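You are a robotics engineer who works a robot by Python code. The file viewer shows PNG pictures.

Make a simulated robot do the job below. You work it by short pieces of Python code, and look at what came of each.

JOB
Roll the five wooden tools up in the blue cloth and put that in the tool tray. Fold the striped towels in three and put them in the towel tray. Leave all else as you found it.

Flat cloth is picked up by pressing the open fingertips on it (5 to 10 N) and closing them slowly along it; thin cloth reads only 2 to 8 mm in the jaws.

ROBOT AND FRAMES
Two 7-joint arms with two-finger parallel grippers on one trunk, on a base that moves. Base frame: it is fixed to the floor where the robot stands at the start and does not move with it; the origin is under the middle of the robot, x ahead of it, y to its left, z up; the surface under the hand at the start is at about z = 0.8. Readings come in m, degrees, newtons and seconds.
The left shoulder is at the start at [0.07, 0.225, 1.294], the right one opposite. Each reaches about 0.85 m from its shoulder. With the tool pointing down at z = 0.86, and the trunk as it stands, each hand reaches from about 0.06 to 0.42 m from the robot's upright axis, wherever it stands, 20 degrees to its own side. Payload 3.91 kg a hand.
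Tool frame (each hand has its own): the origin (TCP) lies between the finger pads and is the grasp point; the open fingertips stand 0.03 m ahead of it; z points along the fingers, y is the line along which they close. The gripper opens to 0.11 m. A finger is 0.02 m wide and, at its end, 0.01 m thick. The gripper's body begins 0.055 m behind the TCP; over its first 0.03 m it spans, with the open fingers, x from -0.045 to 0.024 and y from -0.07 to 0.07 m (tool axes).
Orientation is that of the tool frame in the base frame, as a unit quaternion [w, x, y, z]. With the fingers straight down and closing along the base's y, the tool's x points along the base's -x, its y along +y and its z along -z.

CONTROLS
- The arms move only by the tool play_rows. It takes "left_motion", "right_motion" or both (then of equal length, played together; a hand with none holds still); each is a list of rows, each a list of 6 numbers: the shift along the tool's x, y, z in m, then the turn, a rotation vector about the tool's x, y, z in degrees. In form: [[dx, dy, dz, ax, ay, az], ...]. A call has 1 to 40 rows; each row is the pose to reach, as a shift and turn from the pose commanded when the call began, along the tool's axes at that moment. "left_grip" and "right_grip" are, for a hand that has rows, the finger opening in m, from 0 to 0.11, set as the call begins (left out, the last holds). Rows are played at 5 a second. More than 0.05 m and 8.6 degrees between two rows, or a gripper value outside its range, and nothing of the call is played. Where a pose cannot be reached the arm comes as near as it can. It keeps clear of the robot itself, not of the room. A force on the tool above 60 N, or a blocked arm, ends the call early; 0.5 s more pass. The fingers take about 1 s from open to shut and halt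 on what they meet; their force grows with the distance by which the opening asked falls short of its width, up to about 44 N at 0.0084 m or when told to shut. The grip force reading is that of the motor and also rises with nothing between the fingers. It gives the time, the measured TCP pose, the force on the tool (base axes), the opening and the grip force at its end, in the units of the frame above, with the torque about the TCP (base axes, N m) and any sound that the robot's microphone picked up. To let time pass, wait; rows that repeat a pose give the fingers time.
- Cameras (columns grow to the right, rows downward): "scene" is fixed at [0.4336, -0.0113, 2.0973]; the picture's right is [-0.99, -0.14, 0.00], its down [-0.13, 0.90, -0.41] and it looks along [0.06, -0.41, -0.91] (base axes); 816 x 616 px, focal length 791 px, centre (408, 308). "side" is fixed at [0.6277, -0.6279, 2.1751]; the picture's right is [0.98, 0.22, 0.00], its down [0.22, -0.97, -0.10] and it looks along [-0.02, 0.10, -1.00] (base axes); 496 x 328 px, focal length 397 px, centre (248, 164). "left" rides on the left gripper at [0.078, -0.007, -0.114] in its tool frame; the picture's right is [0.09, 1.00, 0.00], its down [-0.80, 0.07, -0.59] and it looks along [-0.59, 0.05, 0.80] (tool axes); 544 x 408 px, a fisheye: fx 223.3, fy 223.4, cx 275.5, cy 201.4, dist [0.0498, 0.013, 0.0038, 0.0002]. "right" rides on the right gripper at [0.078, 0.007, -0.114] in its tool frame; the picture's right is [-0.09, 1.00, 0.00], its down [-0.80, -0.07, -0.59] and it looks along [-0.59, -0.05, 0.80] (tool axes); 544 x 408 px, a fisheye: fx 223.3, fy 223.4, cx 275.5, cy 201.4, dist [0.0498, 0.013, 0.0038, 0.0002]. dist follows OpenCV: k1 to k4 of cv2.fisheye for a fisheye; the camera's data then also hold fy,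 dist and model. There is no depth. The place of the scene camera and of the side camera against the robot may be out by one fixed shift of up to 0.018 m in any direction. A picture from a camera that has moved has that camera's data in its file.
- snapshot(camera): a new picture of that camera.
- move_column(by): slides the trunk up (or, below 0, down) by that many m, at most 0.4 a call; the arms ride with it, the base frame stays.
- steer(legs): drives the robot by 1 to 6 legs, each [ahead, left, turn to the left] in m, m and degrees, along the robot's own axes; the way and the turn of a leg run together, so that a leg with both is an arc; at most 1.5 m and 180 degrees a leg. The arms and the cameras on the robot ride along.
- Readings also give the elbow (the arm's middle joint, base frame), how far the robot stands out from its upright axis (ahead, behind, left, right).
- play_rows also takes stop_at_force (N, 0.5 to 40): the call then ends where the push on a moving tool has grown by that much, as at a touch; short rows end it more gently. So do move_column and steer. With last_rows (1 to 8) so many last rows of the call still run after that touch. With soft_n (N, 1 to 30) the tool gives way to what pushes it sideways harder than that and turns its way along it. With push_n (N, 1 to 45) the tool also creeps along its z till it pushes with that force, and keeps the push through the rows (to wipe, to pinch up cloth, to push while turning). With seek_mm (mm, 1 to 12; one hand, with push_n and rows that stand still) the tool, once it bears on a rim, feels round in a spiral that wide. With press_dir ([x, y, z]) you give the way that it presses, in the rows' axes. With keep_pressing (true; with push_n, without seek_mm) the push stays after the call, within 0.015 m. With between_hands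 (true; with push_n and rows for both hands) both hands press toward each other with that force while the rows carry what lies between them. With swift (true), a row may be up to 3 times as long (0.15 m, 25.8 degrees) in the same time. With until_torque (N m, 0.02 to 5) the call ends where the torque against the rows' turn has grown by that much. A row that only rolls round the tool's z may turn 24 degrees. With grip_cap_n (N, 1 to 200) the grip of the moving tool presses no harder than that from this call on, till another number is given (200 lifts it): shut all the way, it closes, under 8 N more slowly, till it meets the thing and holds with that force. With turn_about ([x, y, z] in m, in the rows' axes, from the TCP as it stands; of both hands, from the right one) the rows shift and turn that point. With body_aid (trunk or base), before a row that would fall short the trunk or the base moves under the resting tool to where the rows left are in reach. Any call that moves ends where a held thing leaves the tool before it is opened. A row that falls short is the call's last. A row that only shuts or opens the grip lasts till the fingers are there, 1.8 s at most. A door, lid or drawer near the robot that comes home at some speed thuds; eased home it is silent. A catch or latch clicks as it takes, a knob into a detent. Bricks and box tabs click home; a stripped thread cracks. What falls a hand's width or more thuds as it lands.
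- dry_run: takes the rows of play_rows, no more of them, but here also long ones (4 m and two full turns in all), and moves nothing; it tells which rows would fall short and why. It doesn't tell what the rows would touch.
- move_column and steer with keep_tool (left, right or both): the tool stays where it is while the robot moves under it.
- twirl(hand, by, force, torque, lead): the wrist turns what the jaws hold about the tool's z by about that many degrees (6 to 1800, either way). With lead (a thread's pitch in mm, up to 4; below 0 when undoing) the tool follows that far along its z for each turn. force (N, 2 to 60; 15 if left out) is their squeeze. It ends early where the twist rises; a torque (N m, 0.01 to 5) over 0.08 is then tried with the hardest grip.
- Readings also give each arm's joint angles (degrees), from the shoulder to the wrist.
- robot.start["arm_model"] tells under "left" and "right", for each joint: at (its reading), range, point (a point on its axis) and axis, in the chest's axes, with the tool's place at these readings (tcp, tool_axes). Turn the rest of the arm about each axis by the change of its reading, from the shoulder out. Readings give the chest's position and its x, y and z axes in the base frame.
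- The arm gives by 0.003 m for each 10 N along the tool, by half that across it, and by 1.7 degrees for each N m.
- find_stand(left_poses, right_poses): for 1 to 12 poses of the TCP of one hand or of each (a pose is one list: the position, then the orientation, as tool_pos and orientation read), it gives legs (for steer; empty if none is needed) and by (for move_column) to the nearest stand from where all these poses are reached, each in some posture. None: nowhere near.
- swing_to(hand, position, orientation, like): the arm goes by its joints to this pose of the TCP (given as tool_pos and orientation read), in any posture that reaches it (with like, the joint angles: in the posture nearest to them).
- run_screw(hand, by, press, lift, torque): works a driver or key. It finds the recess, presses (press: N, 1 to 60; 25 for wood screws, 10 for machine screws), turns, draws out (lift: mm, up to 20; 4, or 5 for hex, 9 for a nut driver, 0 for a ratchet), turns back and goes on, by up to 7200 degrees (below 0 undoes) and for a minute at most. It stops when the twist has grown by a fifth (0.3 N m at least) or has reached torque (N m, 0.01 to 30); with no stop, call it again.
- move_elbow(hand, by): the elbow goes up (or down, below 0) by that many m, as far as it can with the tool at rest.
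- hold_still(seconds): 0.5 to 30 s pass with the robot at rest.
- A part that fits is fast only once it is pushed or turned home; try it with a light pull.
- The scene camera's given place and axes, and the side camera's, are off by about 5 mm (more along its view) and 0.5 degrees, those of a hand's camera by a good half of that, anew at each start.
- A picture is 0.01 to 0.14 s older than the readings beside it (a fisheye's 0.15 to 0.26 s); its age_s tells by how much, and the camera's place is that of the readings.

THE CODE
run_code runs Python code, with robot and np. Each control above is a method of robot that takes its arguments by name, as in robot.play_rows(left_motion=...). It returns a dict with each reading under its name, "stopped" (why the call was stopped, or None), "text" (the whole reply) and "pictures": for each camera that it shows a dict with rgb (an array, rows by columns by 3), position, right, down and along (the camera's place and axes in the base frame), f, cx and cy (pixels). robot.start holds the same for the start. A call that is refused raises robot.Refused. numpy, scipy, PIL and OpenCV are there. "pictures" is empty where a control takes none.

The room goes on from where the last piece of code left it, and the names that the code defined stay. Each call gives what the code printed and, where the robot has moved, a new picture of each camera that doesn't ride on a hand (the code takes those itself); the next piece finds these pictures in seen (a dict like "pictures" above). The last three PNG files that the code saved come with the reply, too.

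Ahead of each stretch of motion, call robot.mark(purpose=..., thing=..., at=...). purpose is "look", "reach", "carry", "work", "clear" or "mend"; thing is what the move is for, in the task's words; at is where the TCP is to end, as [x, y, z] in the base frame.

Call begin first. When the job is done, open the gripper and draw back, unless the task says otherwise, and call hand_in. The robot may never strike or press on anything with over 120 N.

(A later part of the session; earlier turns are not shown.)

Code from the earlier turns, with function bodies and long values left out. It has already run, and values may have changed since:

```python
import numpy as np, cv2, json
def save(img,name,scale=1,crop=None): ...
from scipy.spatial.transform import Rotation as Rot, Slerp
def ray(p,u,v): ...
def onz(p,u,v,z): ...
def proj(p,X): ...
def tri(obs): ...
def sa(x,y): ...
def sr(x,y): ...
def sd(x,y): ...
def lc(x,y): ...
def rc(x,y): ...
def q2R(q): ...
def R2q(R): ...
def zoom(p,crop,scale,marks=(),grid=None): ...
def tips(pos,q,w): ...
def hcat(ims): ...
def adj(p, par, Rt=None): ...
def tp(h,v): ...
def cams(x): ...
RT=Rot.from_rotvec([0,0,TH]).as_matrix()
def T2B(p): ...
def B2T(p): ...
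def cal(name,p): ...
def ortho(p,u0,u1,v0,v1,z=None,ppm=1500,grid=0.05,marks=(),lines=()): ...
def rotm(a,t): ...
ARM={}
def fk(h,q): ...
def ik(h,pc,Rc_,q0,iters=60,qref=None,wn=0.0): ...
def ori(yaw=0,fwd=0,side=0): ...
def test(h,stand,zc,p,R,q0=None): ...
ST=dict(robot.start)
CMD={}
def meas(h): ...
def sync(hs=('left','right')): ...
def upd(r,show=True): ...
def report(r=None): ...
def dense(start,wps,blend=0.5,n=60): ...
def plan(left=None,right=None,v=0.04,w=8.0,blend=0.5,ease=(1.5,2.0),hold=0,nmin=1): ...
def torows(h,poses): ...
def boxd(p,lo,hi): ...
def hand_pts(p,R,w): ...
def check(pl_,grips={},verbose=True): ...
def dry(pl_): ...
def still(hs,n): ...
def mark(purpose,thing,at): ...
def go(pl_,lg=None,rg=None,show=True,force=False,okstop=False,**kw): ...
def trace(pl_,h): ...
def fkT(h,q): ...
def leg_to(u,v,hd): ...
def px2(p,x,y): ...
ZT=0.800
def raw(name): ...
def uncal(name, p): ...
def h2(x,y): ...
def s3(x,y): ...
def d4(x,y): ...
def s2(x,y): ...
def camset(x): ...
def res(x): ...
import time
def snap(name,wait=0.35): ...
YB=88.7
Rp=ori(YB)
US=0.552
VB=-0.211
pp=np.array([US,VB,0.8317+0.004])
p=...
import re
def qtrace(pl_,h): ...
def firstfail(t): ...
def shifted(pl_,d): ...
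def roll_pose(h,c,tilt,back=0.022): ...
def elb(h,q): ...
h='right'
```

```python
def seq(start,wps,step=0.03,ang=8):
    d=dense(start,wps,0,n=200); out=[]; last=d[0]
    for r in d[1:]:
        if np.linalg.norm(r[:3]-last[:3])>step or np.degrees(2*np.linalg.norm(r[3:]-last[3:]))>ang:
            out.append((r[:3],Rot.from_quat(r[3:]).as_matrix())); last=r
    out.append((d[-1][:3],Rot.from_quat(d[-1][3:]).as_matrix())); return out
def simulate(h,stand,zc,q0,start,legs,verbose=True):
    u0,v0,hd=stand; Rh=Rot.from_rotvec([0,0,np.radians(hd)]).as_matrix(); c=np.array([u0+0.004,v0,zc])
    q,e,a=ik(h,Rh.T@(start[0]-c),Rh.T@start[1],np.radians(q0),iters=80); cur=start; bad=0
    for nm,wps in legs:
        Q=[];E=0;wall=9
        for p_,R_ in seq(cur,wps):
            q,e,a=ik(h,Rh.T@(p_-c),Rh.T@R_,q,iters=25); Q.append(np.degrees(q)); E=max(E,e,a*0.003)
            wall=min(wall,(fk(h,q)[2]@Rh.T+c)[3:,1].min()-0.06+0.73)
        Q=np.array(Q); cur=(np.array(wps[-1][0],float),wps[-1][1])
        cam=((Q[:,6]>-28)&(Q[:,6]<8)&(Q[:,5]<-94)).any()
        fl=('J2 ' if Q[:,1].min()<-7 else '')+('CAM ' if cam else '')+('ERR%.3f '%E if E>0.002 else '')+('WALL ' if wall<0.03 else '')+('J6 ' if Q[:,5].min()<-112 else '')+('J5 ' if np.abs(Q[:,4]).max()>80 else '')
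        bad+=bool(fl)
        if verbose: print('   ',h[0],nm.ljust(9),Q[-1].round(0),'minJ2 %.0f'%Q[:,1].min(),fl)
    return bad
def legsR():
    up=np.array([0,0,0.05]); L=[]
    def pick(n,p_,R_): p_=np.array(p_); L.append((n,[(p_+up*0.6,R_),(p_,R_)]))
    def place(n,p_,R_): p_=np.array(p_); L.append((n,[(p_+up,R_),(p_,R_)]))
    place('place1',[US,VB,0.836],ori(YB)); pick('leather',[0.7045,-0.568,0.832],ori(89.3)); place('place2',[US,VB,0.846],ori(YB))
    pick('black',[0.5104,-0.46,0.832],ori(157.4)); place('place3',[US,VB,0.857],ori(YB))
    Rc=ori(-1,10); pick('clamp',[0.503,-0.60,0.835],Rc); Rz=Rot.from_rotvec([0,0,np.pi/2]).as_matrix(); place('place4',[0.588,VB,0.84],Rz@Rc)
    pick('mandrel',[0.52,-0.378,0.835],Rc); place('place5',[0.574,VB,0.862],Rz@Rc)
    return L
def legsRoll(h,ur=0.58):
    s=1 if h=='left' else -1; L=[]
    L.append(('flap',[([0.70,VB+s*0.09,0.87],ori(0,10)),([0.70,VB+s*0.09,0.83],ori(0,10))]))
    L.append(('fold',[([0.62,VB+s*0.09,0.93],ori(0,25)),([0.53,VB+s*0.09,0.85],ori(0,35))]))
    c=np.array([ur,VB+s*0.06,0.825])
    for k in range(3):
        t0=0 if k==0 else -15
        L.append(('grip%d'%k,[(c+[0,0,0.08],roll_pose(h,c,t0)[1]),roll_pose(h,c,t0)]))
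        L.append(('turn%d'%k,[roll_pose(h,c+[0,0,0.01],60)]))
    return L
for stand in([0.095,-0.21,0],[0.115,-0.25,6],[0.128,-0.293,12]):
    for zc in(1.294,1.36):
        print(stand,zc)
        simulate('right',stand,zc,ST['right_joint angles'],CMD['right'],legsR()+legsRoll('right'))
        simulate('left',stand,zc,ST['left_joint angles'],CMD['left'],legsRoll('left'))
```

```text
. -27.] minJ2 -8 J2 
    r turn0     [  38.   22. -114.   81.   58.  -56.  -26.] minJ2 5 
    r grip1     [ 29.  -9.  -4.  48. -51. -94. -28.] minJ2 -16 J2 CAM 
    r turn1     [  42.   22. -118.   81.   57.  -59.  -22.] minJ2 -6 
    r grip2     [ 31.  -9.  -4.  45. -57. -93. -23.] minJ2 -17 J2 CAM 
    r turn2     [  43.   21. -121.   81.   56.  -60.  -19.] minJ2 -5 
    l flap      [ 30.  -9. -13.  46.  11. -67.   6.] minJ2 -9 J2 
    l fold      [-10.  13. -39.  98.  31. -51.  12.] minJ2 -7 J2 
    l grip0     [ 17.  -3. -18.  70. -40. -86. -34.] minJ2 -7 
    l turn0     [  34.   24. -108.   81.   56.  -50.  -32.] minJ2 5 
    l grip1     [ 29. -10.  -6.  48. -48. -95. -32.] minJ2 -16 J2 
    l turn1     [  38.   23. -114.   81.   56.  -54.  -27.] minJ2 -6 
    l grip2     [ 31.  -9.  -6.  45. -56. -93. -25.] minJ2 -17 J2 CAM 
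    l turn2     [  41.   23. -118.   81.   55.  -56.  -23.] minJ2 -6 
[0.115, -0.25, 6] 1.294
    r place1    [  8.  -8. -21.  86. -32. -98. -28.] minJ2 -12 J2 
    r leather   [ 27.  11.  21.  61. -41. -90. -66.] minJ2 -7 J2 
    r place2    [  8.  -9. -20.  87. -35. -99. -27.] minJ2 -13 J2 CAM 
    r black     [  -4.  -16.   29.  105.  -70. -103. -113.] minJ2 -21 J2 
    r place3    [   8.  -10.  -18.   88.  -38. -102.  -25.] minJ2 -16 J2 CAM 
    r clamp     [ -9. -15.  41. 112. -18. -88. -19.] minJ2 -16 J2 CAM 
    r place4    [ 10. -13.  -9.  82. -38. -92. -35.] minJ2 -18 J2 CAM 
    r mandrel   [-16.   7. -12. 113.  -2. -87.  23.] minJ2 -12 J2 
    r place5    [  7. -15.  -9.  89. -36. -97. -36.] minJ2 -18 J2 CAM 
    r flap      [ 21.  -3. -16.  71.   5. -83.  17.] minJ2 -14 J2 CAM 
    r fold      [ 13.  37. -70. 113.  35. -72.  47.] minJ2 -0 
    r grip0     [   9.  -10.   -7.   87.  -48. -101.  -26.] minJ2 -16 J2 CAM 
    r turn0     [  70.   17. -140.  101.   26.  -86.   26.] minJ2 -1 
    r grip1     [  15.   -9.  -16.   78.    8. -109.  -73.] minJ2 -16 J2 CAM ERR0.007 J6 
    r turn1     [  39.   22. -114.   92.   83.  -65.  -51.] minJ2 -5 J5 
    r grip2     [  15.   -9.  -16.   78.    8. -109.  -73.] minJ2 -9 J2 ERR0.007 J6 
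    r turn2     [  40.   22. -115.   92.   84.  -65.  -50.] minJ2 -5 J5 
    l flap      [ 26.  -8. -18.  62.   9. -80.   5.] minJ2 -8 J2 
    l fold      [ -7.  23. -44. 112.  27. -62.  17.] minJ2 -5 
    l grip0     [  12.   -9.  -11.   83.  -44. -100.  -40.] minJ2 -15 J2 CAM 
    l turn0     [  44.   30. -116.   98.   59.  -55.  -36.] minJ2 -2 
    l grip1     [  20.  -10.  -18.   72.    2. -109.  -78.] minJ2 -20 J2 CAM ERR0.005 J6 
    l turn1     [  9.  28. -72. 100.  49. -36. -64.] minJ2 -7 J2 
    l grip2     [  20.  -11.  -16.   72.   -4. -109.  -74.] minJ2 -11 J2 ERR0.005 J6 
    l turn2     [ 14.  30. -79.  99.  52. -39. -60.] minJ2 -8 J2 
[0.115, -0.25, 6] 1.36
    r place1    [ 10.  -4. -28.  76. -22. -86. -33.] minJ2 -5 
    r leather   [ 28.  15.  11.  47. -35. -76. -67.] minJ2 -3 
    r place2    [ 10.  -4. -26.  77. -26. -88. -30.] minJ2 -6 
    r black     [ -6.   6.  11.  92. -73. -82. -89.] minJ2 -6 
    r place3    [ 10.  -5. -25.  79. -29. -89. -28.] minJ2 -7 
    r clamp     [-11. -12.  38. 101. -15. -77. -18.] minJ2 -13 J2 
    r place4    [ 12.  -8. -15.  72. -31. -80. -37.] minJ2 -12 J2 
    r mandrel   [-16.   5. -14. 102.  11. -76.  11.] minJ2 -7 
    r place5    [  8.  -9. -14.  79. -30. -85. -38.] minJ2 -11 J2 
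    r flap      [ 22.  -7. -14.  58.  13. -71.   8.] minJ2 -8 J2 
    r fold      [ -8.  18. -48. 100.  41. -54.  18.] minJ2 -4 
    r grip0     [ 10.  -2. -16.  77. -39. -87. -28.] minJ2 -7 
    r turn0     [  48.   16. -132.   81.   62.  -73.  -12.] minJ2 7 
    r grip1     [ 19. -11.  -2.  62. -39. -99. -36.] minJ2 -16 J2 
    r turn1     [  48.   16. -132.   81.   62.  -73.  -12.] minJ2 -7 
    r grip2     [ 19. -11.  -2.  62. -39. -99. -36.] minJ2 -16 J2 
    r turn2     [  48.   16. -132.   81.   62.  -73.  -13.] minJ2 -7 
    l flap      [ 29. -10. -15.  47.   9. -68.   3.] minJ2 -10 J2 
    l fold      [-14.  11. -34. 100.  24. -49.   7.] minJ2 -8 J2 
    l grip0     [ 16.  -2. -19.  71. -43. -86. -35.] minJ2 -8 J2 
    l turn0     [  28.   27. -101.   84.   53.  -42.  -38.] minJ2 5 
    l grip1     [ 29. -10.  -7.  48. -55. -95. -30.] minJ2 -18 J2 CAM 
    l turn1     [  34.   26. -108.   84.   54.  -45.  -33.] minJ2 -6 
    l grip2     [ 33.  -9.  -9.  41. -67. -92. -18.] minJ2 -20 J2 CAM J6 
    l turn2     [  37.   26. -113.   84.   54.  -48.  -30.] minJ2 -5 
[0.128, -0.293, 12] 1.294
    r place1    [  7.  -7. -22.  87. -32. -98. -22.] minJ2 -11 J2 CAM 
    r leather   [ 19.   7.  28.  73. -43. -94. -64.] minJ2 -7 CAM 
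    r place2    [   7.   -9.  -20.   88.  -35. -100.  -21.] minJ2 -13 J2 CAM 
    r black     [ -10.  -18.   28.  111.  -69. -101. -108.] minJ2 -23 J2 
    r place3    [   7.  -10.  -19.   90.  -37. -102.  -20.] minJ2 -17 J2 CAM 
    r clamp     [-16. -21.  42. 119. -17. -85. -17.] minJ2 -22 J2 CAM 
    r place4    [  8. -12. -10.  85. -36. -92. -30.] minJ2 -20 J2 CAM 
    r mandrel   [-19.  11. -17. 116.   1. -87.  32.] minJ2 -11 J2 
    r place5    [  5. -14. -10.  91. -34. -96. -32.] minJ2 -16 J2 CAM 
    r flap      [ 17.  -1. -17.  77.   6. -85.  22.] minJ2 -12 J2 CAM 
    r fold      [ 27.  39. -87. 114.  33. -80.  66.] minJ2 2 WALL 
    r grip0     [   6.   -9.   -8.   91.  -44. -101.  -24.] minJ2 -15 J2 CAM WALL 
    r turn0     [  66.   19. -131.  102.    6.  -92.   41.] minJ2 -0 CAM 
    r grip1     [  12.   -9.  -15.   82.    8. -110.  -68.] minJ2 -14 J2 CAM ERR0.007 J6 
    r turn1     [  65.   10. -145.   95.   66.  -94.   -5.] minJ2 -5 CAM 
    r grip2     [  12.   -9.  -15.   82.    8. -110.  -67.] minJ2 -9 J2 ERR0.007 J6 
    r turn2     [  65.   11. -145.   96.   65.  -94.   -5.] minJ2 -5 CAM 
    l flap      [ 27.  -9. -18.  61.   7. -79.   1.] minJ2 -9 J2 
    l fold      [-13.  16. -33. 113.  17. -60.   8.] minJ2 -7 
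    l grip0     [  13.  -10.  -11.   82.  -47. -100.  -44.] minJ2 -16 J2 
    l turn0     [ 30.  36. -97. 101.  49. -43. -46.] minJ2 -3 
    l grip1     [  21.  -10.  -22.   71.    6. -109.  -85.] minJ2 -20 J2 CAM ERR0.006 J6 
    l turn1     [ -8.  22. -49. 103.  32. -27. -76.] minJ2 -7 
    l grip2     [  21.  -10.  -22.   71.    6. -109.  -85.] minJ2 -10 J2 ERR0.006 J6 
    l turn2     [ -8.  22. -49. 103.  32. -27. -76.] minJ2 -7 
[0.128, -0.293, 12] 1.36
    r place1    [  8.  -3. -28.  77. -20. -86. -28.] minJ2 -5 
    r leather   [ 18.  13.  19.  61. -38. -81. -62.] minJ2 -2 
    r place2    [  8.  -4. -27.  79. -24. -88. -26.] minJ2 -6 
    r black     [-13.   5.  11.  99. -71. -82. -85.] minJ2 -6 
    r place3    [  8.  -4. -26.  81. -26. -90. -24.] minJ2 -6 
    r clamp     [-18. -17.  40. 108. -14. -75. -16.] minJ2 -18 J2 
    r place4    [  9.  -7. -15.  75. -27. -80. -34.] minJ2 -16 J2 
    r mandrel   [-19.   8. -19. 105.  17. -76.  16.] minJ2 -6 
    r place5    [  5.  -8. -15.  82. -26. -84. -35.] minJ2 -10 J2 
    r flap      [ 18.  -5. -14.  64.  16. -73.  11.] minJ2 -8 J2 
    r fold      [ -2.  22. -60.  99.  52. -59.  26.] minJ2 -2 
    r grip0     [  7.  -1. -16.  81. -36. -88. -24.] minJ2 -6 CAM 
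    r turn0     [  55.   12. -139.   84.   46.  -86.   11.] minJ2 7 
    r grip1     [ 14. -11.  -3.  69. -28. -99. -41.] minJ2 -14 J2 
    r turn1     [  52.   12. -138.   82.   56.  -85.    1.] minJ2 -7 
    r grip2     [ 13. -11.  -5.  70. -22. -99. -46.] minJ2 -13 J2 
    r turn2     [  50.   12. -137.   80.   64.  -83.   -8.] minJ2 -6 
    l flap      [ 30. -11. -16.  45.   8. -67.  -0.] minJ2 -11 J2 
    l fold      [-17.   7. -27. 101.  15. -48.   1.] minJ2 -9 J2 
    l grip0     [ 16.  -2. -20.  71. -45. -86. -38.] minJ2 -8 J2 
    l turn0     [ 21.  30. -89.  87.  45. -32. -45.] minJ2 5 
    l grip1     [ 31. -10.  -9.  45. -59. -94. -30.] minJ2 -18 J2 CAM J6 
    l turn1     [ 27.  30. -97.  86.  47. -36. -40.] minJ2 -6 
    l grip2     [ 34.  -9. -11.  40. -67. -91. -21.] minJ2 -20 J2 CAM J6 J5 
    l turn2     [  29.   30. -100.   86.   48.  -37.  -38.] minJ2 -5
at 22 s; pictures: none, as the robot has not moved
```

```python
def Rx(a): return Rot.from_rotvec([np.radians(a),0,0]).as_matrix()
def Ry(a): return Rot.from_rotvec([0,np.radians(a),0]).as_matrix()
def Rz(a): return Rot.from_rotvec([0,0,np.radians(a)]).as_matrix()
LEAN=25
def roll_pose(h,c,tilt,back=0.022,lean=None):
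    lean=LEAN if lean is None else lean
    s=1 if h=='right' else -1
    R=Rz(YB-90)@Ry(-tilt)@ori(90*s,0,s*lean)
    return (np.array(c)-R[:,2]*back,R)
def legsR(lean=12):
    up=np.array([0,0,0.04]); L=[]
    def pick(n,p_,R_): p_=np.array(p_); L.append((n,[(p_+up*0.6,R_),(p_,R_)]))
    def place(n,p_,R_): p_=np.array(p_); L.append((n,[(p_+up,R_),(p_,R_)]))
    Rl=ori(90,0,lean)
    place('place1',[US,VB,0.836],ori(YB)); pick('leather',[0.7045,-0.568,0.832],Rl); place('place2',[US,VB,0.846],Rl)
    pick('black',[0.5104,-0.46,0.832],Rz(-112.6)@Rl); place('place3',[US,VB,0.857],Rl)
    pick('clamp',[0.503,-0.60,0.835],Rz(-91)@Rl); place('place4',[0.588,VB,0.84],Rl)
    pick('mandrel',[0.52,-0.378,0.835],Rz(-90)@Rl); place('place5',[0.574,VB,0.862],Rl)
    return L
def legsRoll(h,ur=0.58):
    s=1 if h=='left' else -1; L=[]
    L.append(('flap',[([0.70,VB+s*0.09,0.87],ori(0,10)),([0.70,VB+s*0.09,0.83],ori(0,10))]))
    L.append(('fold',[([0.62,VB+s*0.09,0.93],ori(0,25)),([0.53,VB+s*0.09,0.85],ori(0,35))]))
    c=np.array([ur,VB+s*0.055,0.825])
    for k in range(3):
        t0=0 if k==0 else -15
        L.append(('grip%d'%k,[(c+[0,0,0.08],roll_pose(h,c,t0)[1]),roll_pose(h,c,t0)]))
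        L.append(('turn%d'%k,[roll_pose(h,c+[0,0,0.01],20),roll_pose(h,c+[0,0,0.01],60)]))
    return L
stand=[0.11,-0.215,0]
for zc,LEAN in((1.35,20),(1.35,30)):
    print(stand,zc,LEAN)
    simulate('right',stand,zc,ST['right_joint angles'],CMD['right'],legsR()+legsRoll('right'))
    simulate('left',stand,zc,ST['left_joint angles'],CMD['left'],legsRoll('left'))
```

```text
[0.11, -0.215, 0] 1.35 20
    r place1    [ 11.  -5. -28.  75. -24. -87. -36.] minJ2 -6 
    r leather   [ 44.  15.  18.  24. -32. -72. -83.] minJ2 -4 
    r place2    [  7.  -9. -13.  79. -40. -83. -36.] minJ2 -14 J2 
    r black     [-16.   4.  -3. 103.   9. -76.  18.] minJ2 -8 J2 
    r place3    [  6. -10. -12.  81. -40. -85. -37.] minJ2 -14 J2 
    r clamp     [ -6.  -8.  37.  98. -20. -78. -17.] minJ2 -11 J2 
    r place4    [ 14.  -9. -12.  70. -37. -80. -39.] minJ2 -13 J2 
    r mandrel   [-13.   5. -13. 102.   5. -76.  10.] minJ2 -8 J2 
    r place5    [ 10. -11. -11.  77. -38. -86. -40.] minJ2 -14 J2 
    r flap      [ 26.  -8. -15.  54.   9. -71.   8.] minJ2 -11 J2 
    r fold      [ -9.  18. -44. 102.  33. -54.  17.] minJ2 -5 
    r grip0     [ 14.  -5.   1.  71. -71. -74. -19.] minJ2 -18 J2 J5 
    r turn0     [ -9.  24. -44.  93.  18. -13. -60.] minJ2 1 
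    r grip1     [ 16. -19.  12.  68. -17. -97. -73.] minJ2 -23 J2 J5 
    r turn1     [-23.  -1. -14.  93.  -5. -10. -87.] minJ2 -19 J2 
    r grip2     [ 16. -19.  13.  68. -19. -97. -72.] minJ2 -23 J2 
    r turn2     [-22.   1. -16.  93.  -4. -10. -86.] minJ2 -19 J2 
    l flap      [ 26.  -8. -15.  54.  11. -71.   6.] minJ2 -8 J2 
    l fold      [-10.  17. -42. 102.  33. -53.  14.] minJ2 -5 
    l grip0     [ 13.  -9.   7.  72. -67. -80. -30.] minJ2 -23 J2 J5 
    l turn0     [-13.  21. -36.  93.  10. -11. -66.] minJ2 -3 
    l grip1     [ 17. -18.  13.  67. -22. -98. -71.] minJ2 -23 J2 CAM ERR0.007 J5 
    l turn1     [-22.   0. -12.  93.  -9. -11. -87.] minJ2 -18 J2 
    l grip2     [ 17. -18.  13.  67. -23. -98. -70.] minJ2 -23 J2 
    l turn2     [-22.   1. -13.  93.  -8. -11. -86.] minJ2 -18 J2 
[0.11, -0.215, 0] 1.35 30
    r place1    [ 11.  -5. -28.  75. -24. -87. -36.] minJ2 -6 
    r leather   [ 44.  15.  18.  24. -32. -72. -83.] minJ2 -4 
    r place2    [  7.  -9. -13.  79. -40. -83. -36.] minJ2 -14 J2 
    r black     [-16.   4.  -3. 103.   9. -76.  18.] minJ2 -8 J2 
    r place3    [  6. -10. -12.  81. -40. -85. -37.] minJ2 -14 J2 
    r clamp     [ -6.  -8.  37.  98. -20. -78. -17.] minJ2 -11 J2 
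    r place4    [ 14.  -9. -12.  70. -37. -80. -39.] minJ2 -13 J2 
    r mandrel   [-13.   5. -13. 102.   5. -76.  10.] minJ2 -8 J2 
    r place5    [ 10. -11. -11.  77. -38. -86. -40.] minJ2 -14 J2 
    r flap      [ 26.  -8. -15.  54.   9. -71.   8.] minJ2 -11 J2 
    r fold      [ -9.  18. -44. 102.  33. -54.  17.] minJ2 -5 
    r grip0     [ 20.  12. -18.  68. -74. -42.  -2.] minJ2 12 J5 
    r turn0     [-12.  23. -33.  91.  -1.  -5. -61.] minJ2 15 
    r grip1     [ 42.  17. -50.  49. -78. -13.  16.] minJ2 12 J5 
    r turn1     [  5.  37. -62.  91.  18.  -7. -41.] minJ2 23 
    r grip2     [ 42.  17. -49.  48. -78. -13.  15.] minJ2 17 J5 
    r turn2     [  5.  36. -61.  91.  18.  -7. -41.] minJ2 22 
    l flap      [ 26.  -8. -15.  54.  11. -71.   6.] minJ2 -8 J2 
    l fold      [-10.  17. -42. 102.  33. -53.  14.] minJ2 -5 
    l grip0     [ 23.  16. -25.  67. -74. -36.  -0.] minJ2 11 J5 
    l turn0     [-10.  27. -35.  91.  -2.  -4. -57.] minJ2 19 
    l grip1     [ 45.  17. -54.  47. -78. -10.  14.] minJ2 16 J5 
    l turn1     [  7.  39. -63.  91.  16.  -6. -40.] minJ2 23 
    l grip2     [ 45.  17. -53.  47. -78. -10.  14.] minJ2 17 J5 
    l turn2     [  6.  39. -62.  91.  16.  -6. -40.] minJ2 23
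at 22 s; pictures: none, as the robot has not moved
```

```python
def ik5(h,stand,zc,pose,j5,q0):
    u0,v0,hd=stand; Rh=Rz(hd); c=np.array([u0+0.004,v0,zc]); A=ARM[h]; lo,hi=A['lo'][4],A['hi'][4]
    q=np.radians(q0); q[6]-=np.radians(j5)-q[4]; q[4]=np.radians(j5); A['lo'][4]=A['hi'][4]=q[4]
    q,e,a=ik(h,Rh.T@(np.array(pose[0])-c),Rh.T@pose[1],q,iters=150); A['lo'][4],A['hi'][4]=lo,hi
    return np.degrees(q),e
def legsR():
    up=np.array([0,0,0.04]); L=[]
    def pick(n,p_,R_): p_=np.array(p_); L.append((n,[(p_+up*0.6,R_),(p_,R_)]))
    def place(n,p_,R_): p_=np.array(p_); L.append((n,[(p_+up,R_),(p_,R_)]))
    Rl=ori(90)
    place('place1',[US,VB,0.836],ori(YB)); pick('leather',[0.7045,-0.568,0.832],Rl); place('place2',[US,VB,0.846],Rl)
    pick('black',[0.5104,-0.46,0.832],Rz(-112.6)@Rl); place('place3',[US,VB,0.857],Rl)
    pick('clamp',[0.503,-0.60,0.835],Rz(-91)@Rl); place('place4',[0.588,VB,0.84],Rl)
    pick('mandrel',[0.52,-0.378,0.835],Rz(-90)@Rl); place('place5',[0.574,VB,0.862],Rl)
    return L
def legsFlap(h):
    s=1 if h=='left' else -1; L=[]
    L.append(('flap',[([0.70,VB+s*0.10,0.87],ori(0,10)),([0.70,VB+s*0.10,0.83],ori(0,10))]))
    L.append(('fold',[([0.62,VB+s*0.10,0.93],ori(0,25)),([0.53,VB+s*0.10,0.85],ori(0,35))]))
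    return L
def legsRoll1(h,yaw,ur=0.58):
    L=[]; c=np.array([ur,VB,0.825])
    def rp(c,t): R=Ry(-t)@ori(yaw); return (c-R[:,2]*0.022,R)
    for k in range(3):
        t0=0 if k==0 else -20
        L.append(('grip%d'%k,[(c+[0,0,0.08],rp(c,t0)[1]),rp(c,t0)]))
        L.append(('turn%d'%k,[rp(c+[0,0,0.01],20),rp(c+[0,0,0.01],60)]))
    return L
stand=[0.128,-0.293,0]; hov=(np.array([US,VB,0.875]),ori(YB))
for zc in(1.35,):
  for j5 in(0,20,40):
    q,e=ik5('right',stand,zc,hov,j5,[14,-10,-33,77,-29,-95,-25]); print(zc,j5,q.round(0),e)
    simulate('right',stand,zc,q,hov,legsR()+legsFlap('right'))
  for yaw in(90,-90):
    print('left yaw',yaw); simulate('left',stand,zc,ST['left_joint angles'],(CMD['left'][0]+[0,0,zc-1.294],CMD['left'][1]),legsFlap('left')+legsRoll1('left',yaw))
```

```text
1.35 0 [ 13. -11. -39.  76.   0. -92. -48.] 2.4452108133123707e-05
    r place1    [ 13. -11. -39.  69.   0. -86. -48.] minJ2 -11 J2 
    r leather   [ 28.   5.   5.  53. -17. -81. -80.] minJ2 -9 J2 
    r place2    [ 13. -11. -39.  71.  -2. -88. -48.] minJ2 -11 J2 
    r black     [ -9.   1. -18.  97.  42. -88.  -2.] minJ2 -9 J2 
    r place3    [ 13. -11. -39.  73.  -1. -90. -49.] minJ2 -11 J2 CAM 
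    r clamp     [-11.  -3.  10. 100.  24. -89. -34.] minJ2 -8 J2 
    r place4    [ 19. -14. -35.  61.  -1. -85. -51.] minJ2 -14 J2 
    r mandrel   [ -3.   1. -30.  92.  39. -89.  -9.] minJ2 -12 J2 
    r place5    [ 16. -13. -37.  69.   1. -89. -52.] minJ2 -13 J2 
    r flap      [ 27. -18. -16.  48.  31. -67.  -8.] minJ2 -18 J2 
    r fold      [-13.   1. -45.  96.  48. -47.  -4.] minJ2 -16 J2 
1.35 20 [ 13. -12. -43.  75.  20. -92. -64.] 9.296974071446705e-05
    r place1    [ 13. -13. -41.  68.  19. -86. -65.] minJ2 -13 J2 
    r leather   [ 27.   3.   5.  54.  -0. -82. -96.] minJ2 -11 J2 
    r place2    [ 13. -13. -41.  70.  18. -87. -65.] minJ2 -13 J2 
    r black     [ -5.  -1. -20.  94.  65. -88. -22.] minJ2 -10 J2 CAM 
    r place3    [ 13. -12. -42.  72.  20. -89. -66.] minJ2 -12 J2 
    r clamp     [ -8.  -2.   6.  97.  48. -89. -54.] minJ2 -9 J2 
    r place4    [ 18. -17. -36.  60.  19. -84. -69.] minJ2 -17 J2 
    r mandrel   [ -0.  -2. -32.  88.  63. -88. -30.] minJ2 -15 J2 
    r place5    [ 16. -15. -40.  67.  23. -89. -71.] minJ2 -15 J2 
    r flap      [ 29. -23.  -8.  45.  41. -61. -22.] minJ2 -23 J2 
    r fold      [-21. -12. -33.  97.  44. -38. -19.] minJ2 -23 J2 
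1.35 40 [ 14. -14. -46.  72.  40. -92. -81.] 2.211196306400039e-06
    r place1    [ 13. -17. -41.  65.  37. -84. -82.] minJ2 -17 J2 
    r leather   [  28.    0.    6.   53.   15.  -81. -110.] minJ2 -14 J2 
    r place2    [ 13. -16. -42.  67.  36. -86. -82.] minJ2 -16 J2 
    r black     [ -2.  -5. -18.  90.  82. -85. -41.] minJ2 -13 J2 J5 
    r place3    [ 13. -15. -44.  68.  39. -88. -84.] minJ2 -15 J2 J5 
    r clamp     [ -4.  -2.   4.  93.  71. -88. -74.] minJ2 -11 J2 
    r place4    [ 18. -21. -35.  56.  38. -81. -88.] minJ2 -21 J2 
    r mandrel   [  2.  -8. -30.  83.  81. -85. -51.] minJ2 -19 J2 J5 
    r place5    [ 17. -18. -41.  63.  43. -87. -89.] minJ2 -18 J2 J5 
    r flap      [ 29. -23.  -8.  45.  41. -61. -22.] minJ2 -23 J2 
    r fold      [-21. -12. -33.  97.  44. -38. -19.] minJ2 -23 J2 
left yaw 90
    l flap      [ 18.  -3.  -6.  66.   7. -74.  -1.] minJ2 -3 
    l fold      [-28.   7. -14. 110.  13. -47.   2.] minJ2 -2 
    l grip0     [ 13. -13. -25.  72.  79. -84.  38.] minJ2 -13 J2 J5 
    l turn0     [-30. -17. -12.  95.  12.  -5.  72.] minJ2 -23 J2 
    l grip1     [  24.   -8.  -26.   57.   52. -106.   64.] minJ2 -23 J2 J6 J5 
    l turn1     [-27.  -8. -20.  94.  21.  -7.  80.] minJ2 -13 J2 
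    l grip2     [  24.   -8.  -26.   57.   52. -106.   64.] minJ2 -15 J2 J6 J5 
    l turn2     [-27.  -8. -20.  94.  21.  -7.  80.] minJ2 -13 J2 
left yaw -90
    l flap      [ 18.  -3.  -6.  66.   7. -74.  -1.] minJ2 -3 
    l fold      [-28.   7. -14. 110.  13. -47.   2.] minJ2 -2 
    l grip0     [  8.  -2. -14.  82. -41. -90. -35.] minJ2 -8 J2 
    l turn0     [  36.   27. -116.   87.   67.  -54.  -35.] minJ2 6 
    l grip1     [  23.  -13.    4.   57.  -51. -106.  -34.] minJ2 -19 J2 CAM J6 
    l turn1     [  44.   24. -126.   87.   67.  -60.  -27.] minJ2 -11 J2 CAM 
    l grip2     [  23.  -13.    4.   57.  -51. -106.  -34.] minJ2 -19 J2 CAM J6 
    l turn2     [  44.   24. -126.   87.   67.  -60.  -27.] minJ2 -11 J2 CAM
at 22 s; pictures: none, as the robot has not moved
```

```python
def strokes(h,stand,zc,vv,yaw,lean,j5,ur=0.58,t0=-15,t1=60,n=3,show=False):
    u0,v0,hd=stand; Rh=Rz(hd); cc=np.array([u0+0.004,v0,zc]); s=1 if h=='right' else -1
    c=np.array([ur,vv,0.825])
    def rp(c,t): R=Ry(-t)@ori(yaw,0,s*lean); return (c-R[:,2]*0.022,R)
    j7=-s*yaw*(1 if h=='right' else -1)*(1 if h=='right' else -1)
    best=None
    for j7 in(-80,80,0):
        q,e=ik5(h,stand,zc,rp(c,t1),j5,[0,15,-25,90,j5,-25,j7])
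        if e<0.001 and (best is None): 
            p_,R_,_,_=fk(h,np.radians(q))
            if np.linalg.norm(Rot.from_matrix((Rh@R_).T@rp(c,t1)[1]).as_rotvec())<0.02: best=q
    if best is None: return None
    q=np.radians(best); Q=[];E=0
    for k in range(n):
        for t in list(np.linspace(t1,t0,10))+list(np.linspace(t0,t1,10)):
            p_,R_=rp(c,t); q,e,a=ik(h,Rh.T@(p_-cc),Rh.T@R_,q,iters=20); Q.append(np.degrees(q)); E=max(E,e,a*0.003)
    Q=np.array(Q); cam=((Q[:,6]>-30)&(Q[:,6]<10)&(Q[:,5]<-92)).any()
    ok=E<0.002 and not cam and Q[:,1].min()>-6 and Q[:,5].min()>-111 and np.abs(Q[:,4]).max()<78
    trav=np.abs(np.diff(Q,axis=0)).sum()/(2*n)
    if show: print(Q[[0,5,9,14,19,-11,-1]].round(0))
    return ok,trav,Q[:,1].min(),np.abs(Q[:,4]).max(),Q[-1]
t0_=time.time()
for h,stand,vv in[('right',[0.11,-0.215,0],VB-0.055),('right',[0.11,-0.215,0],VB),('left',[0.128,-0.293,0],VB),('left',[0.15,-0.335,0],VB)]:
    out=[]
    for yaw in((90,) if vv!=VB else (90,-90)):
      for lean in(0,15,25,35):
        for j5 in(-20,10,40):
            r_=strokes(h,stand,1.35,vv,yaw,lean,j5,n=2)
            if r_ and r_[0]: out.append((round(r_[1]),yaw,lean,j5,round(r_[2]),round(r_[3]),r_[4].round(0).tolist()))
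    print(h,stand,vv); [print('   ',o) for o in sorted(out)[:6]]
print(time.time()-t0_)
```

```text
right [0.11, -0.215, 0] -0.266
    (278, 90, 35, 40, 25, 44, [42.0, 38.0, -115.0, 84.0, 39.0, -10.0, -10.0])
    (288, 90, 0, -20, 0, 70, [70.0, 4.0, -147.0, 88.0, -9.0, -77.0, 65.0])
    (289, 90, 35, 10, 18, 76, [4.0, 36.0, -56.0, 87.0, 9.0, 1.0, -42.0])
    (326, 90, 25, 40, 20, 66, [33.0, 38.0, -104.0, 87.0, 39.0, -20.0, -21.0])
right [0.11, -0.215, 0] -0.211
    (286, 90, 35, 40, 18, 46, [42.0, 31.0, -115.0, 82.0, 39.0, -16.0, -11.0])
    (298, 90, 35, 10, 9, 77, [4.0, 28.0, -56.0, 85.0, 9.0, -2.0, -47.0])
    (338, 90, 25, 40, 11, 70, [32.0, 30.0, -102.0, 84.0, 39.0, -24.0, -23.0])
left [0.128, -0.293, 0] -0.211
    (276, -90, 35, 40, 31, 45, [39.0, 44.0, -112.0, 87.0, 40.0, -7.0, -14.0])
    (285, -90, 35, 10, 24, 77, [-1.0, 40.0, -54.0, 90.0, 9.0, 3.0, -42.0])
    (323, -90, 25, 40, 27, 66, [28.0, 43.0, -100.0, 91.0, 40.0, -17.0, -24.0])
left [0.15, -0.335, 0] -0.211
    (269, -90, 0, 40, -5, 49, [-8.0, 28.0, -59.0, 94.0, 49.0, -22.0, -63.0])
    (269, 90, 0, 40, -5, 49, [-8.0, 28.0, -59.0, 94.0, 49.0, -22.0, 117.0])
    (271, -90, 35, 40, 39, 46, [34.0, 51.0, -109.0, 90.0, 40.0, -2.0, -16.0])
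    (281, -90, 35, 10, 32, 77, [-6.0, 45.0, -49.0, 93.0, 9.0, 7.0, -41.0])
    (317, -90, 25, 40, 35, 66, [22.0, 49.0, -95.0, 94.0, 40.0, -12.0, -26.0])
5.120275259017944
at 22 s; pictures: none, as the robot has not moved
```

```python
stand=[0.11,-0.215,0]; st0=(CMD['right'][0]+[-0.018,0.078,0.056],CMD['right'][1])
simulate('right',stand,1.35,ST['right_joint angles'],st0,legsR())
mark('carry','wooden tool (white stick)',CMD['right'][0]+[0,0,0.056])
r=robot.move_column(by=0.056); upd(r); sync()
assert not r['stopped']
mark('carry','wooden tool (white stick)',CMD['right'][0]+[-0.018,0.078,0])
r=robot.steer(legs=[leg_to(0.11,-0.215,0)]); upd(r); sync(); print(r['robot x, y, heading'],B2T(list(r['robot x, y, heading'][:2])+[0]))
assert not r['stopped']
p=plan(right=[(pp+[0.01,-0.04,0.035],Rp),(pp+[0,0,0.012],Rp),(pp,Rp)],v=0.045,ease=(1.5,3.5)); check(p); print(dry(p))
```

```text
r place1    [ 11.  -5. -27.  75. -26. -87. -35.] minJ2 -6 
    r leather   [ 39.  15.   3.  34. -33. -72. -71.] minJ2 -4 
    r place2    [ 11.  -5. -26.  76. -32. -89. -32.] minJ2 -7 J2 
    r black     [ -9.  -1.   3.  98.   7. -88.  13.] minJ2 -4 
    r place3    [ 11.  -6. -25.  78. -31. -91. -33.] minJ2 -8 J2 CAM 
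    r clamp     [ -3.  -2.  29.  92. -11. -89. -17.] minJ2 -4 
    r place4    [ 18.  -7. -25.  67. -30. -86. -34.] minJ2 -8 J2 
    r mandrel   [ -7.   1. -10.  96.   3. -89.   8.] minJ2 -5 
    r place5    [ 14.  -7. -24.  74. -30. -91. -35.] minJ2 -8 J2 CAM 
l p [0.6759 0.0299 0.9548] z [ 0.21 -0.   -0.98] y [ 0.  1. -0.] F [-1.7  0.8  0.1] w 0.11 gf 0.0 q [ 15   0  15  91  -1 -94 -13] elb [ 0.29 -0.06  1.06]
r p [ 0.6558 -0.597   0.8874] z [-0. -0. -1.] y [-1.    0.05  0.  ] F [-1.1  1.  -0.4] w 0.0191 gf 43.6 q [ 18   3  18  76 -39 -95 -65] elb [ 0.31 -0.54  1.07]
t 23.3 chest [ 0.133 -0.292  1.35 ]
   stops so far : 1
l p [0.6579 0.1082 0.9551] z [ 0.21 -0.   -0.98] y [ 0.  1. -0.] F [0.5 2.  0.5] w 0.11 gf 0.0 q [ 15   0  15  91  -1 -94 -14] elb [0.27 0.02 1.06]
r p [ 0.6356 -0.5188  0.8879] z [-0.   -0.01 -1.  ] y [-1.    0.06  0.  ] F [-1.5  0.   0.7] w 0.0191 gf 43.7 q [ 18   3  18  76 -39 -95 -65] elb [ 0.29 -0.46  1.07]
t 25.0 chest [ 0.113 -0.211  1.35 ]
   stops so far : 1
[0.0474, -0.2335, -15.0] [ 0.1062 -0.2133  0.    ]
 check right 10 rows {'shelf': 0.044, 'wall': 0.133, 'back': 0.255, 'body_z': 0.091, 'tip_z': 0.006, 'err': 0.0} q_end [ 11.  -5. -27.  75. -26. -87. -35.]
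every row is in reach
at 25 s; pictures: scene, side
```

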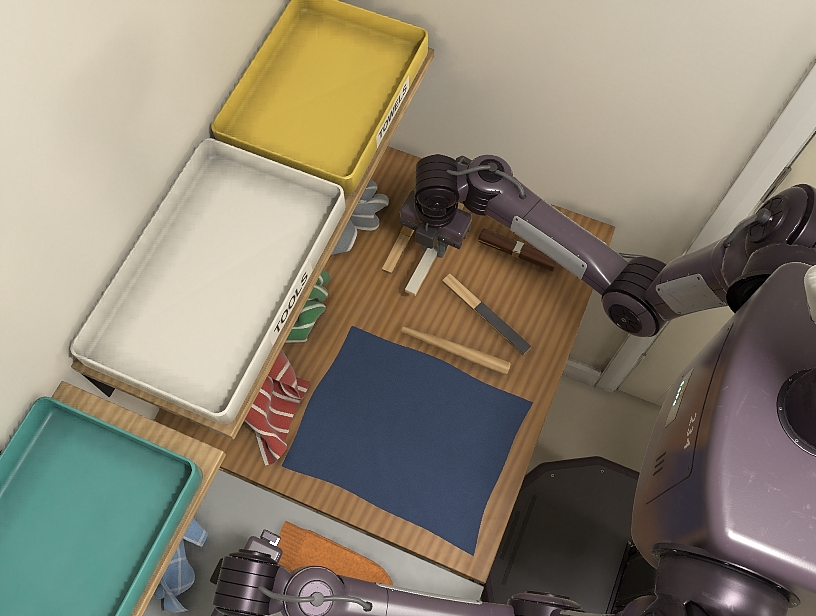

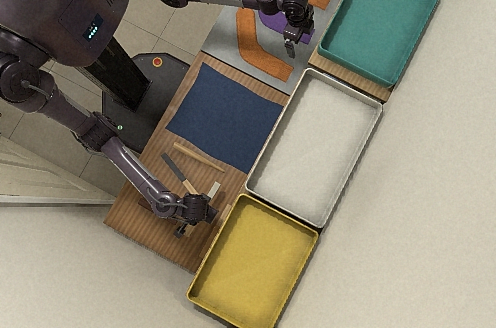

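```python
mark('carry','wooden tool (white stick)',pp)
go(p)
R5=snap('right'); save(R5['rgb'],'r.png',2)
```

```text
l p [0.6584 0.1078 0.955 ] z [ 0.21 -0.   -0.98] y [ 0.01  1.   -0.  ] F [-1.5  1.6 -0.2] w 0.11 gf 0.1 q [ 15   0  14  91  -1 -94 -13] elb [0.27 0.02 1.06]
r p [ 0.5521 -0.2117  0.8362] z [ 0.  0. -1.] y [-1.    0.03 -0.  ] F [-1.6  0.8 -1.2] w 0.0191 gf 43.9 q [ 11  -4 -28  76 -26 -87 -34] elb [ 0.25 -0.41  1.06]
t 27.8 chest [ 0.113 -0.211  1.35 ]
   right joints allow a turn about the tool's z of : [100.0, -260.0]
   stops so far : 1
at 28 s; pictures: scene, side, r.png
```

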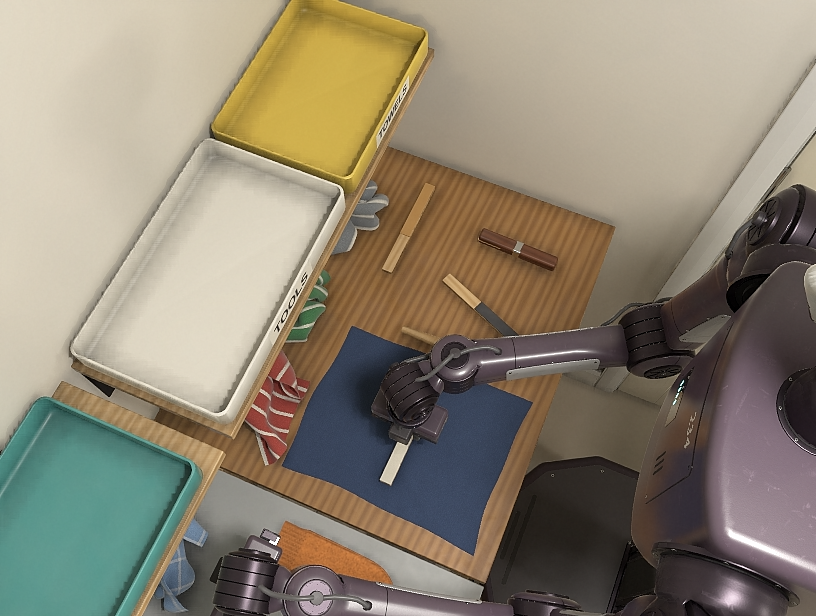

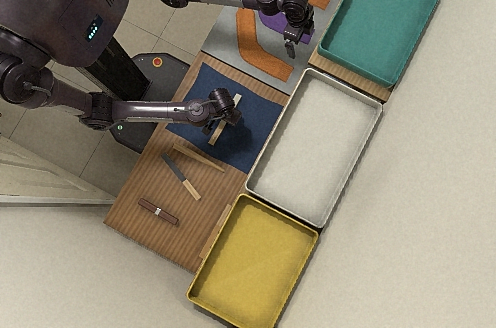

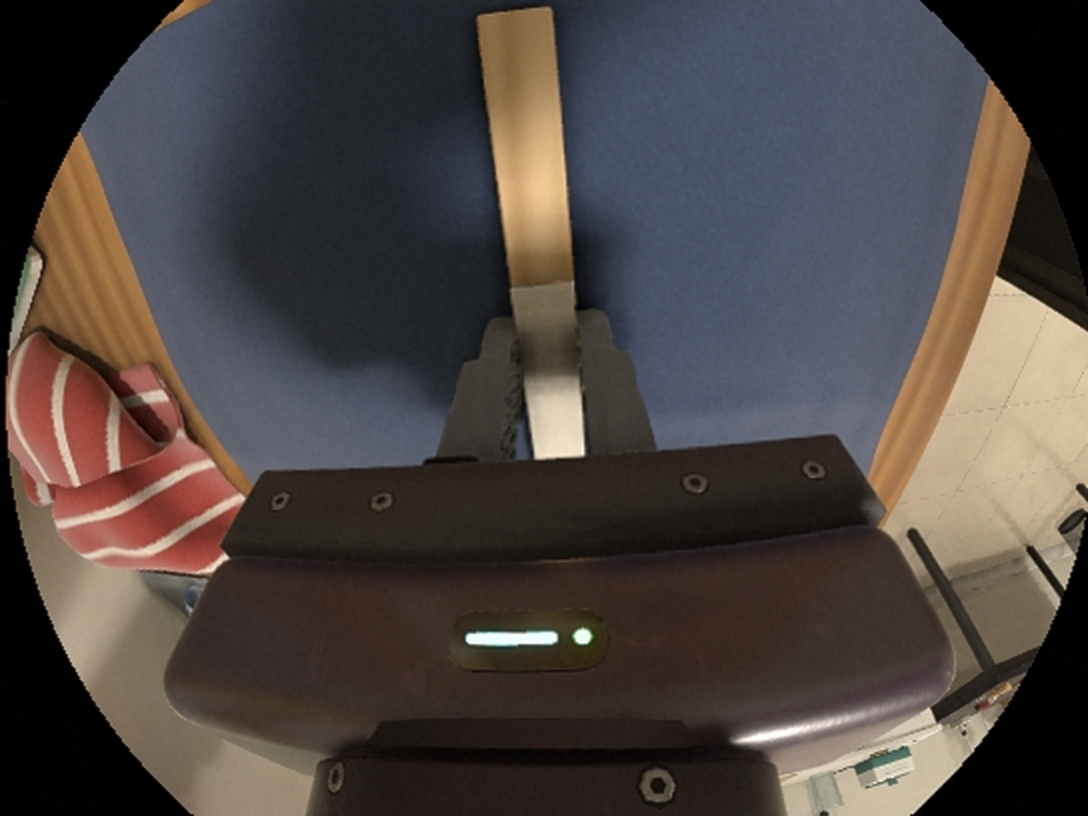

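```python
mark('clear','wooden tool (white stick)',CMD['right'][0])
go(still(['right'],1),rg=0.042,show=False)
gp=np.array([0.7045,-0.568,0.832]); Rg=ori(89.3); p0=CMD['right'][0]
p=plan(right=[(p0+[0,0,0.035],Rp),([0.62,-0.40,0.872],Rg),(gp+[0,0,0.019],Rg),(gp,Rg)],v=0.045,blend=[0.4,0.5,0.25],ease=(2.5,4)); check(p)
print(np.array([x[0] for x in p['right']]))
mark('reach','wooden tool (leather stick)',gp)
go(p)
R5=snap('right'); p_,R_=meas('right')
ortho(R5,0.62,0.80,-0.70,-0.48,z=ZT+0.011,ppm=3500,grid=0.02,marks=[p_]).save('r.png')
ortho(snap('scene'),0.35,0.8,-0.45,-0.03,z=ZT+0.012,ppm=2000).save('a.png')
```

```text
check right 13 rows {'shelf': 0.004, 'wall': 0.064, 'back': 0.183, 'body_z': 0.087, 'tip_z': 0.002, 'err': 0.0} q_end [ 39.  15.   4.  34. -30. -72. -73.]
[[ 0.552  -0.211   0.8485]
 [ 0.558  -0.2276  0.8669]
 [ 0.5723 -0.2675  0.8708]
 [ 0.5868 -0.3076  0.8714]
 [ 0.6017 -0.3475  0.8711]
 [ 0.6177 -0.387   0.8697]
 [ 0.6346 -0.4261  0.8673]
 [ 0.6526 -0.4645  0.8638]
 [ 0.6715 -0.5025  0.8592]
 [ 0.6887 -0.5365  0.8548]
 [ 0.7009 -0.5609  0.8502]
 [ 0.7045 -0.568   0.8384]
 [ 0.7045 -0.568   0.832 ]]
l p [0.6586 0.1066 0.9554] z [ 0.21 -0.   -0.98] y [ 0.  1. -0.] F [-1.9  2.9 -1.6] w 0.11 gf 0.1 q [ 14   0  15  92  -1 -94 -14] elb [0.27 0.02 1.06]
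r p [ 0.7048 -0.5689  0.8315] z [ 0.  0. -1.] y [-1.    0.01  0.  ] F [-0.7  0.  -0.6] w 0.042 gf 0.1 q [ 38  15   5  37 -32 -73 -71] elb [ 0.37 -0.52  1.13]
t 32.4 chest [ 0.114 -0.213  1.35 ]
   right joints allow a turn about the tool's z of : [330.0, -130.0]
   stops so far : 1
at 32 s; pictures: scene, side, r.png, a.png
```

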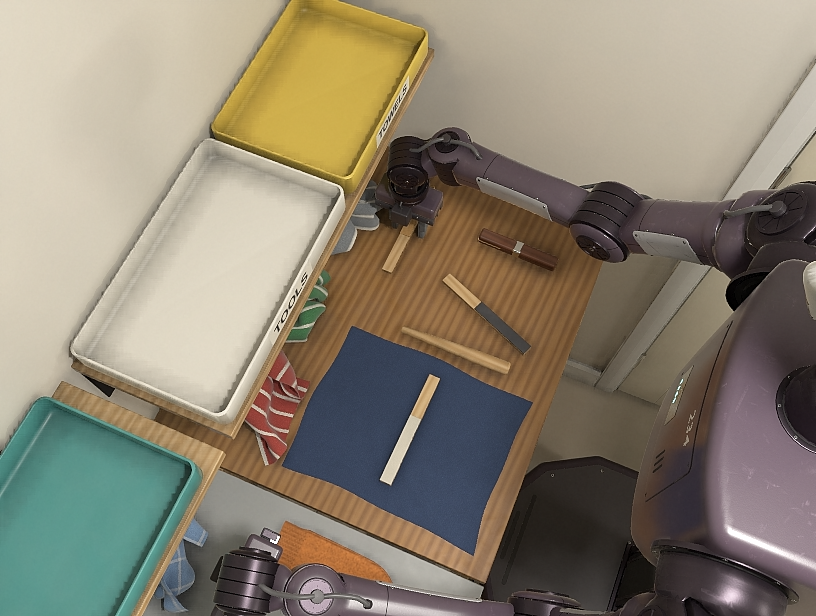

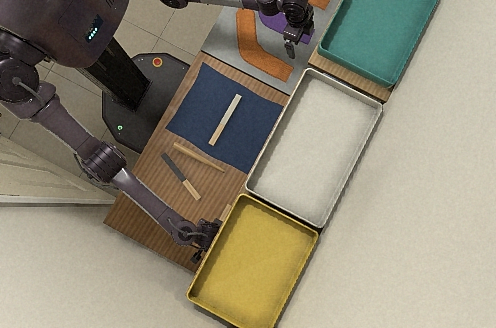

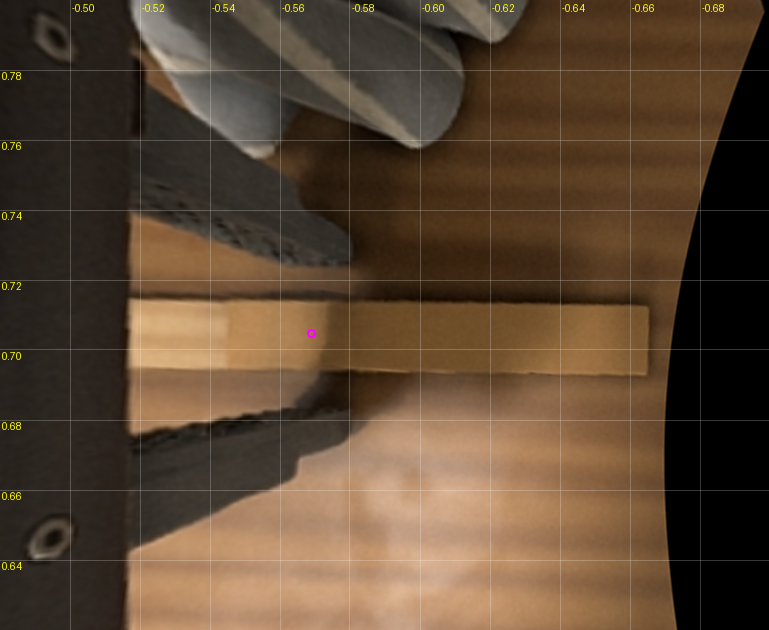

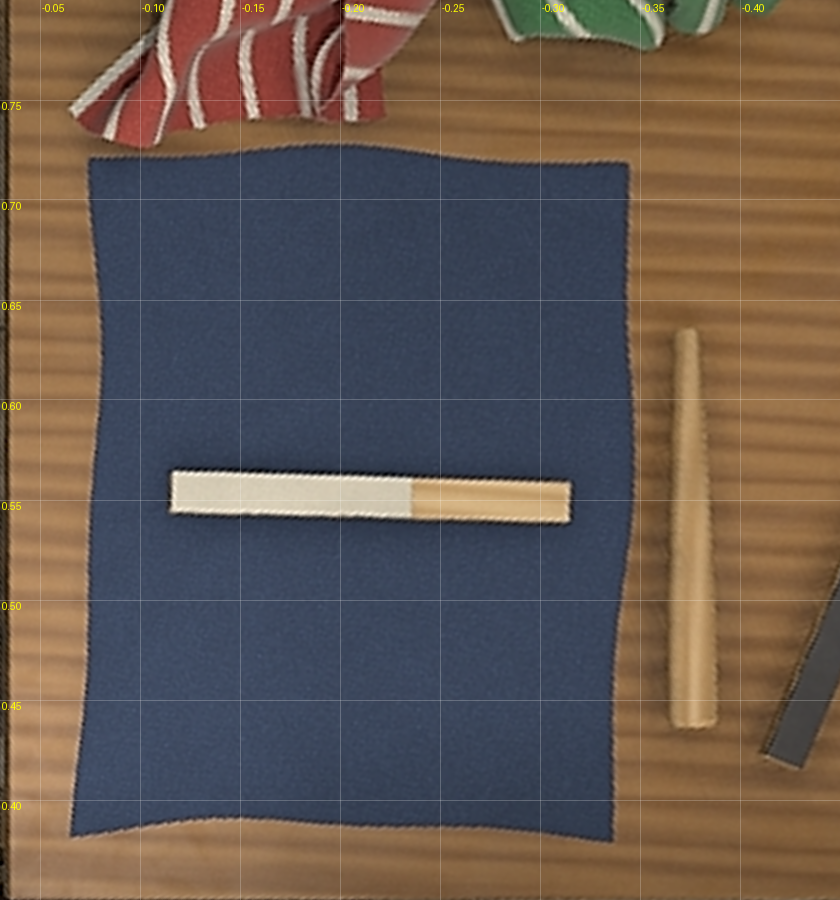

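```python
go(still(['right'],1),rg=0.0,show=False); print(ST['right_gripper_width'],ST['right_finger_force'])
p0=CMD['right'][0]; pp=np.array([US,-0.215,0.8468])
p=plan(right=[(p0+[-0.012,0.005,0.018],CMD['right'][1]),([0.64,-0.46,0.872],Rp),(pp+[0.004,-0.015,0.028],Rp),(pp,Rp)],v=0.045,blend=[0.5,0.5,0.35],ease=(3,4.5)); check(p)
print(np.array([x[0] for x in p['right']]))
mark('carry','wooden tool (leather stick)',pp)
go(p)
R5=snap('right'); save(R5['rgb'],'r.png',2)
```

```text
0.0191 43.8
 check right 13 rows {'shelf': 0.011, 'wall': 0.066, 'back': 0.189, 'body_z': 0.096, 'tip_z': 0.011, 'err': 0.0} q_end [ 11.  -5. -25.  77. -32. -89. -31.]
[[ 0.6988 -0.5656  0.8406]
 [ 0.6859 -0.5481  0.8514]
 [ 0.6679 -0.5147  0.8603]
 [ 0.6499 -0.4767  0.8665]
 [ 0.6334 -0.4377  0.8701]
 [ 0.6179 -0.3981  0.8721]
 [ 0.6029 -0.3583  0.8732]
 [ 0.5883 -0.3184  0.8737]
 [ 0.5737 -0.2785  0.8737]
 [ 0.5622 -0.2465  0.8719]
 [ 0.5546 -0.2247  0.865 ]
 [ 0.5527 -0.2177  0.8518]
 [ 0.552  -0.215   0.8468]]
l p [0.6585 0.1078 0.9549] z [ 0.21 -0.01 -0.98] y [ 0.01  1.   -0.  ] F [-1.6  2.6 -0.6] w 0.11 gf 0.0 q [ 15   0  14  91  -1 -94 -13] elb [0.27 0.02 1.06]
r p [ 0.5519 -0.2161  0.8472] z [-0. -0. -1.] y [-1.    0.02  0.  ] F [-0.9  1.1  0.8] w 0.0191 gf 43.9 q [ 11  -5 -25  78 -32 -90 -31] elb [ 0.25 -0.4   1.06]
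t 36.9 chest [ 0.113 -0.211  1.35 ]
   right joints allow a turn about the tool's z of : [130.0, -260.0]
   stops so far : 1
at 37 s; pictures: scene, side, r.png
```

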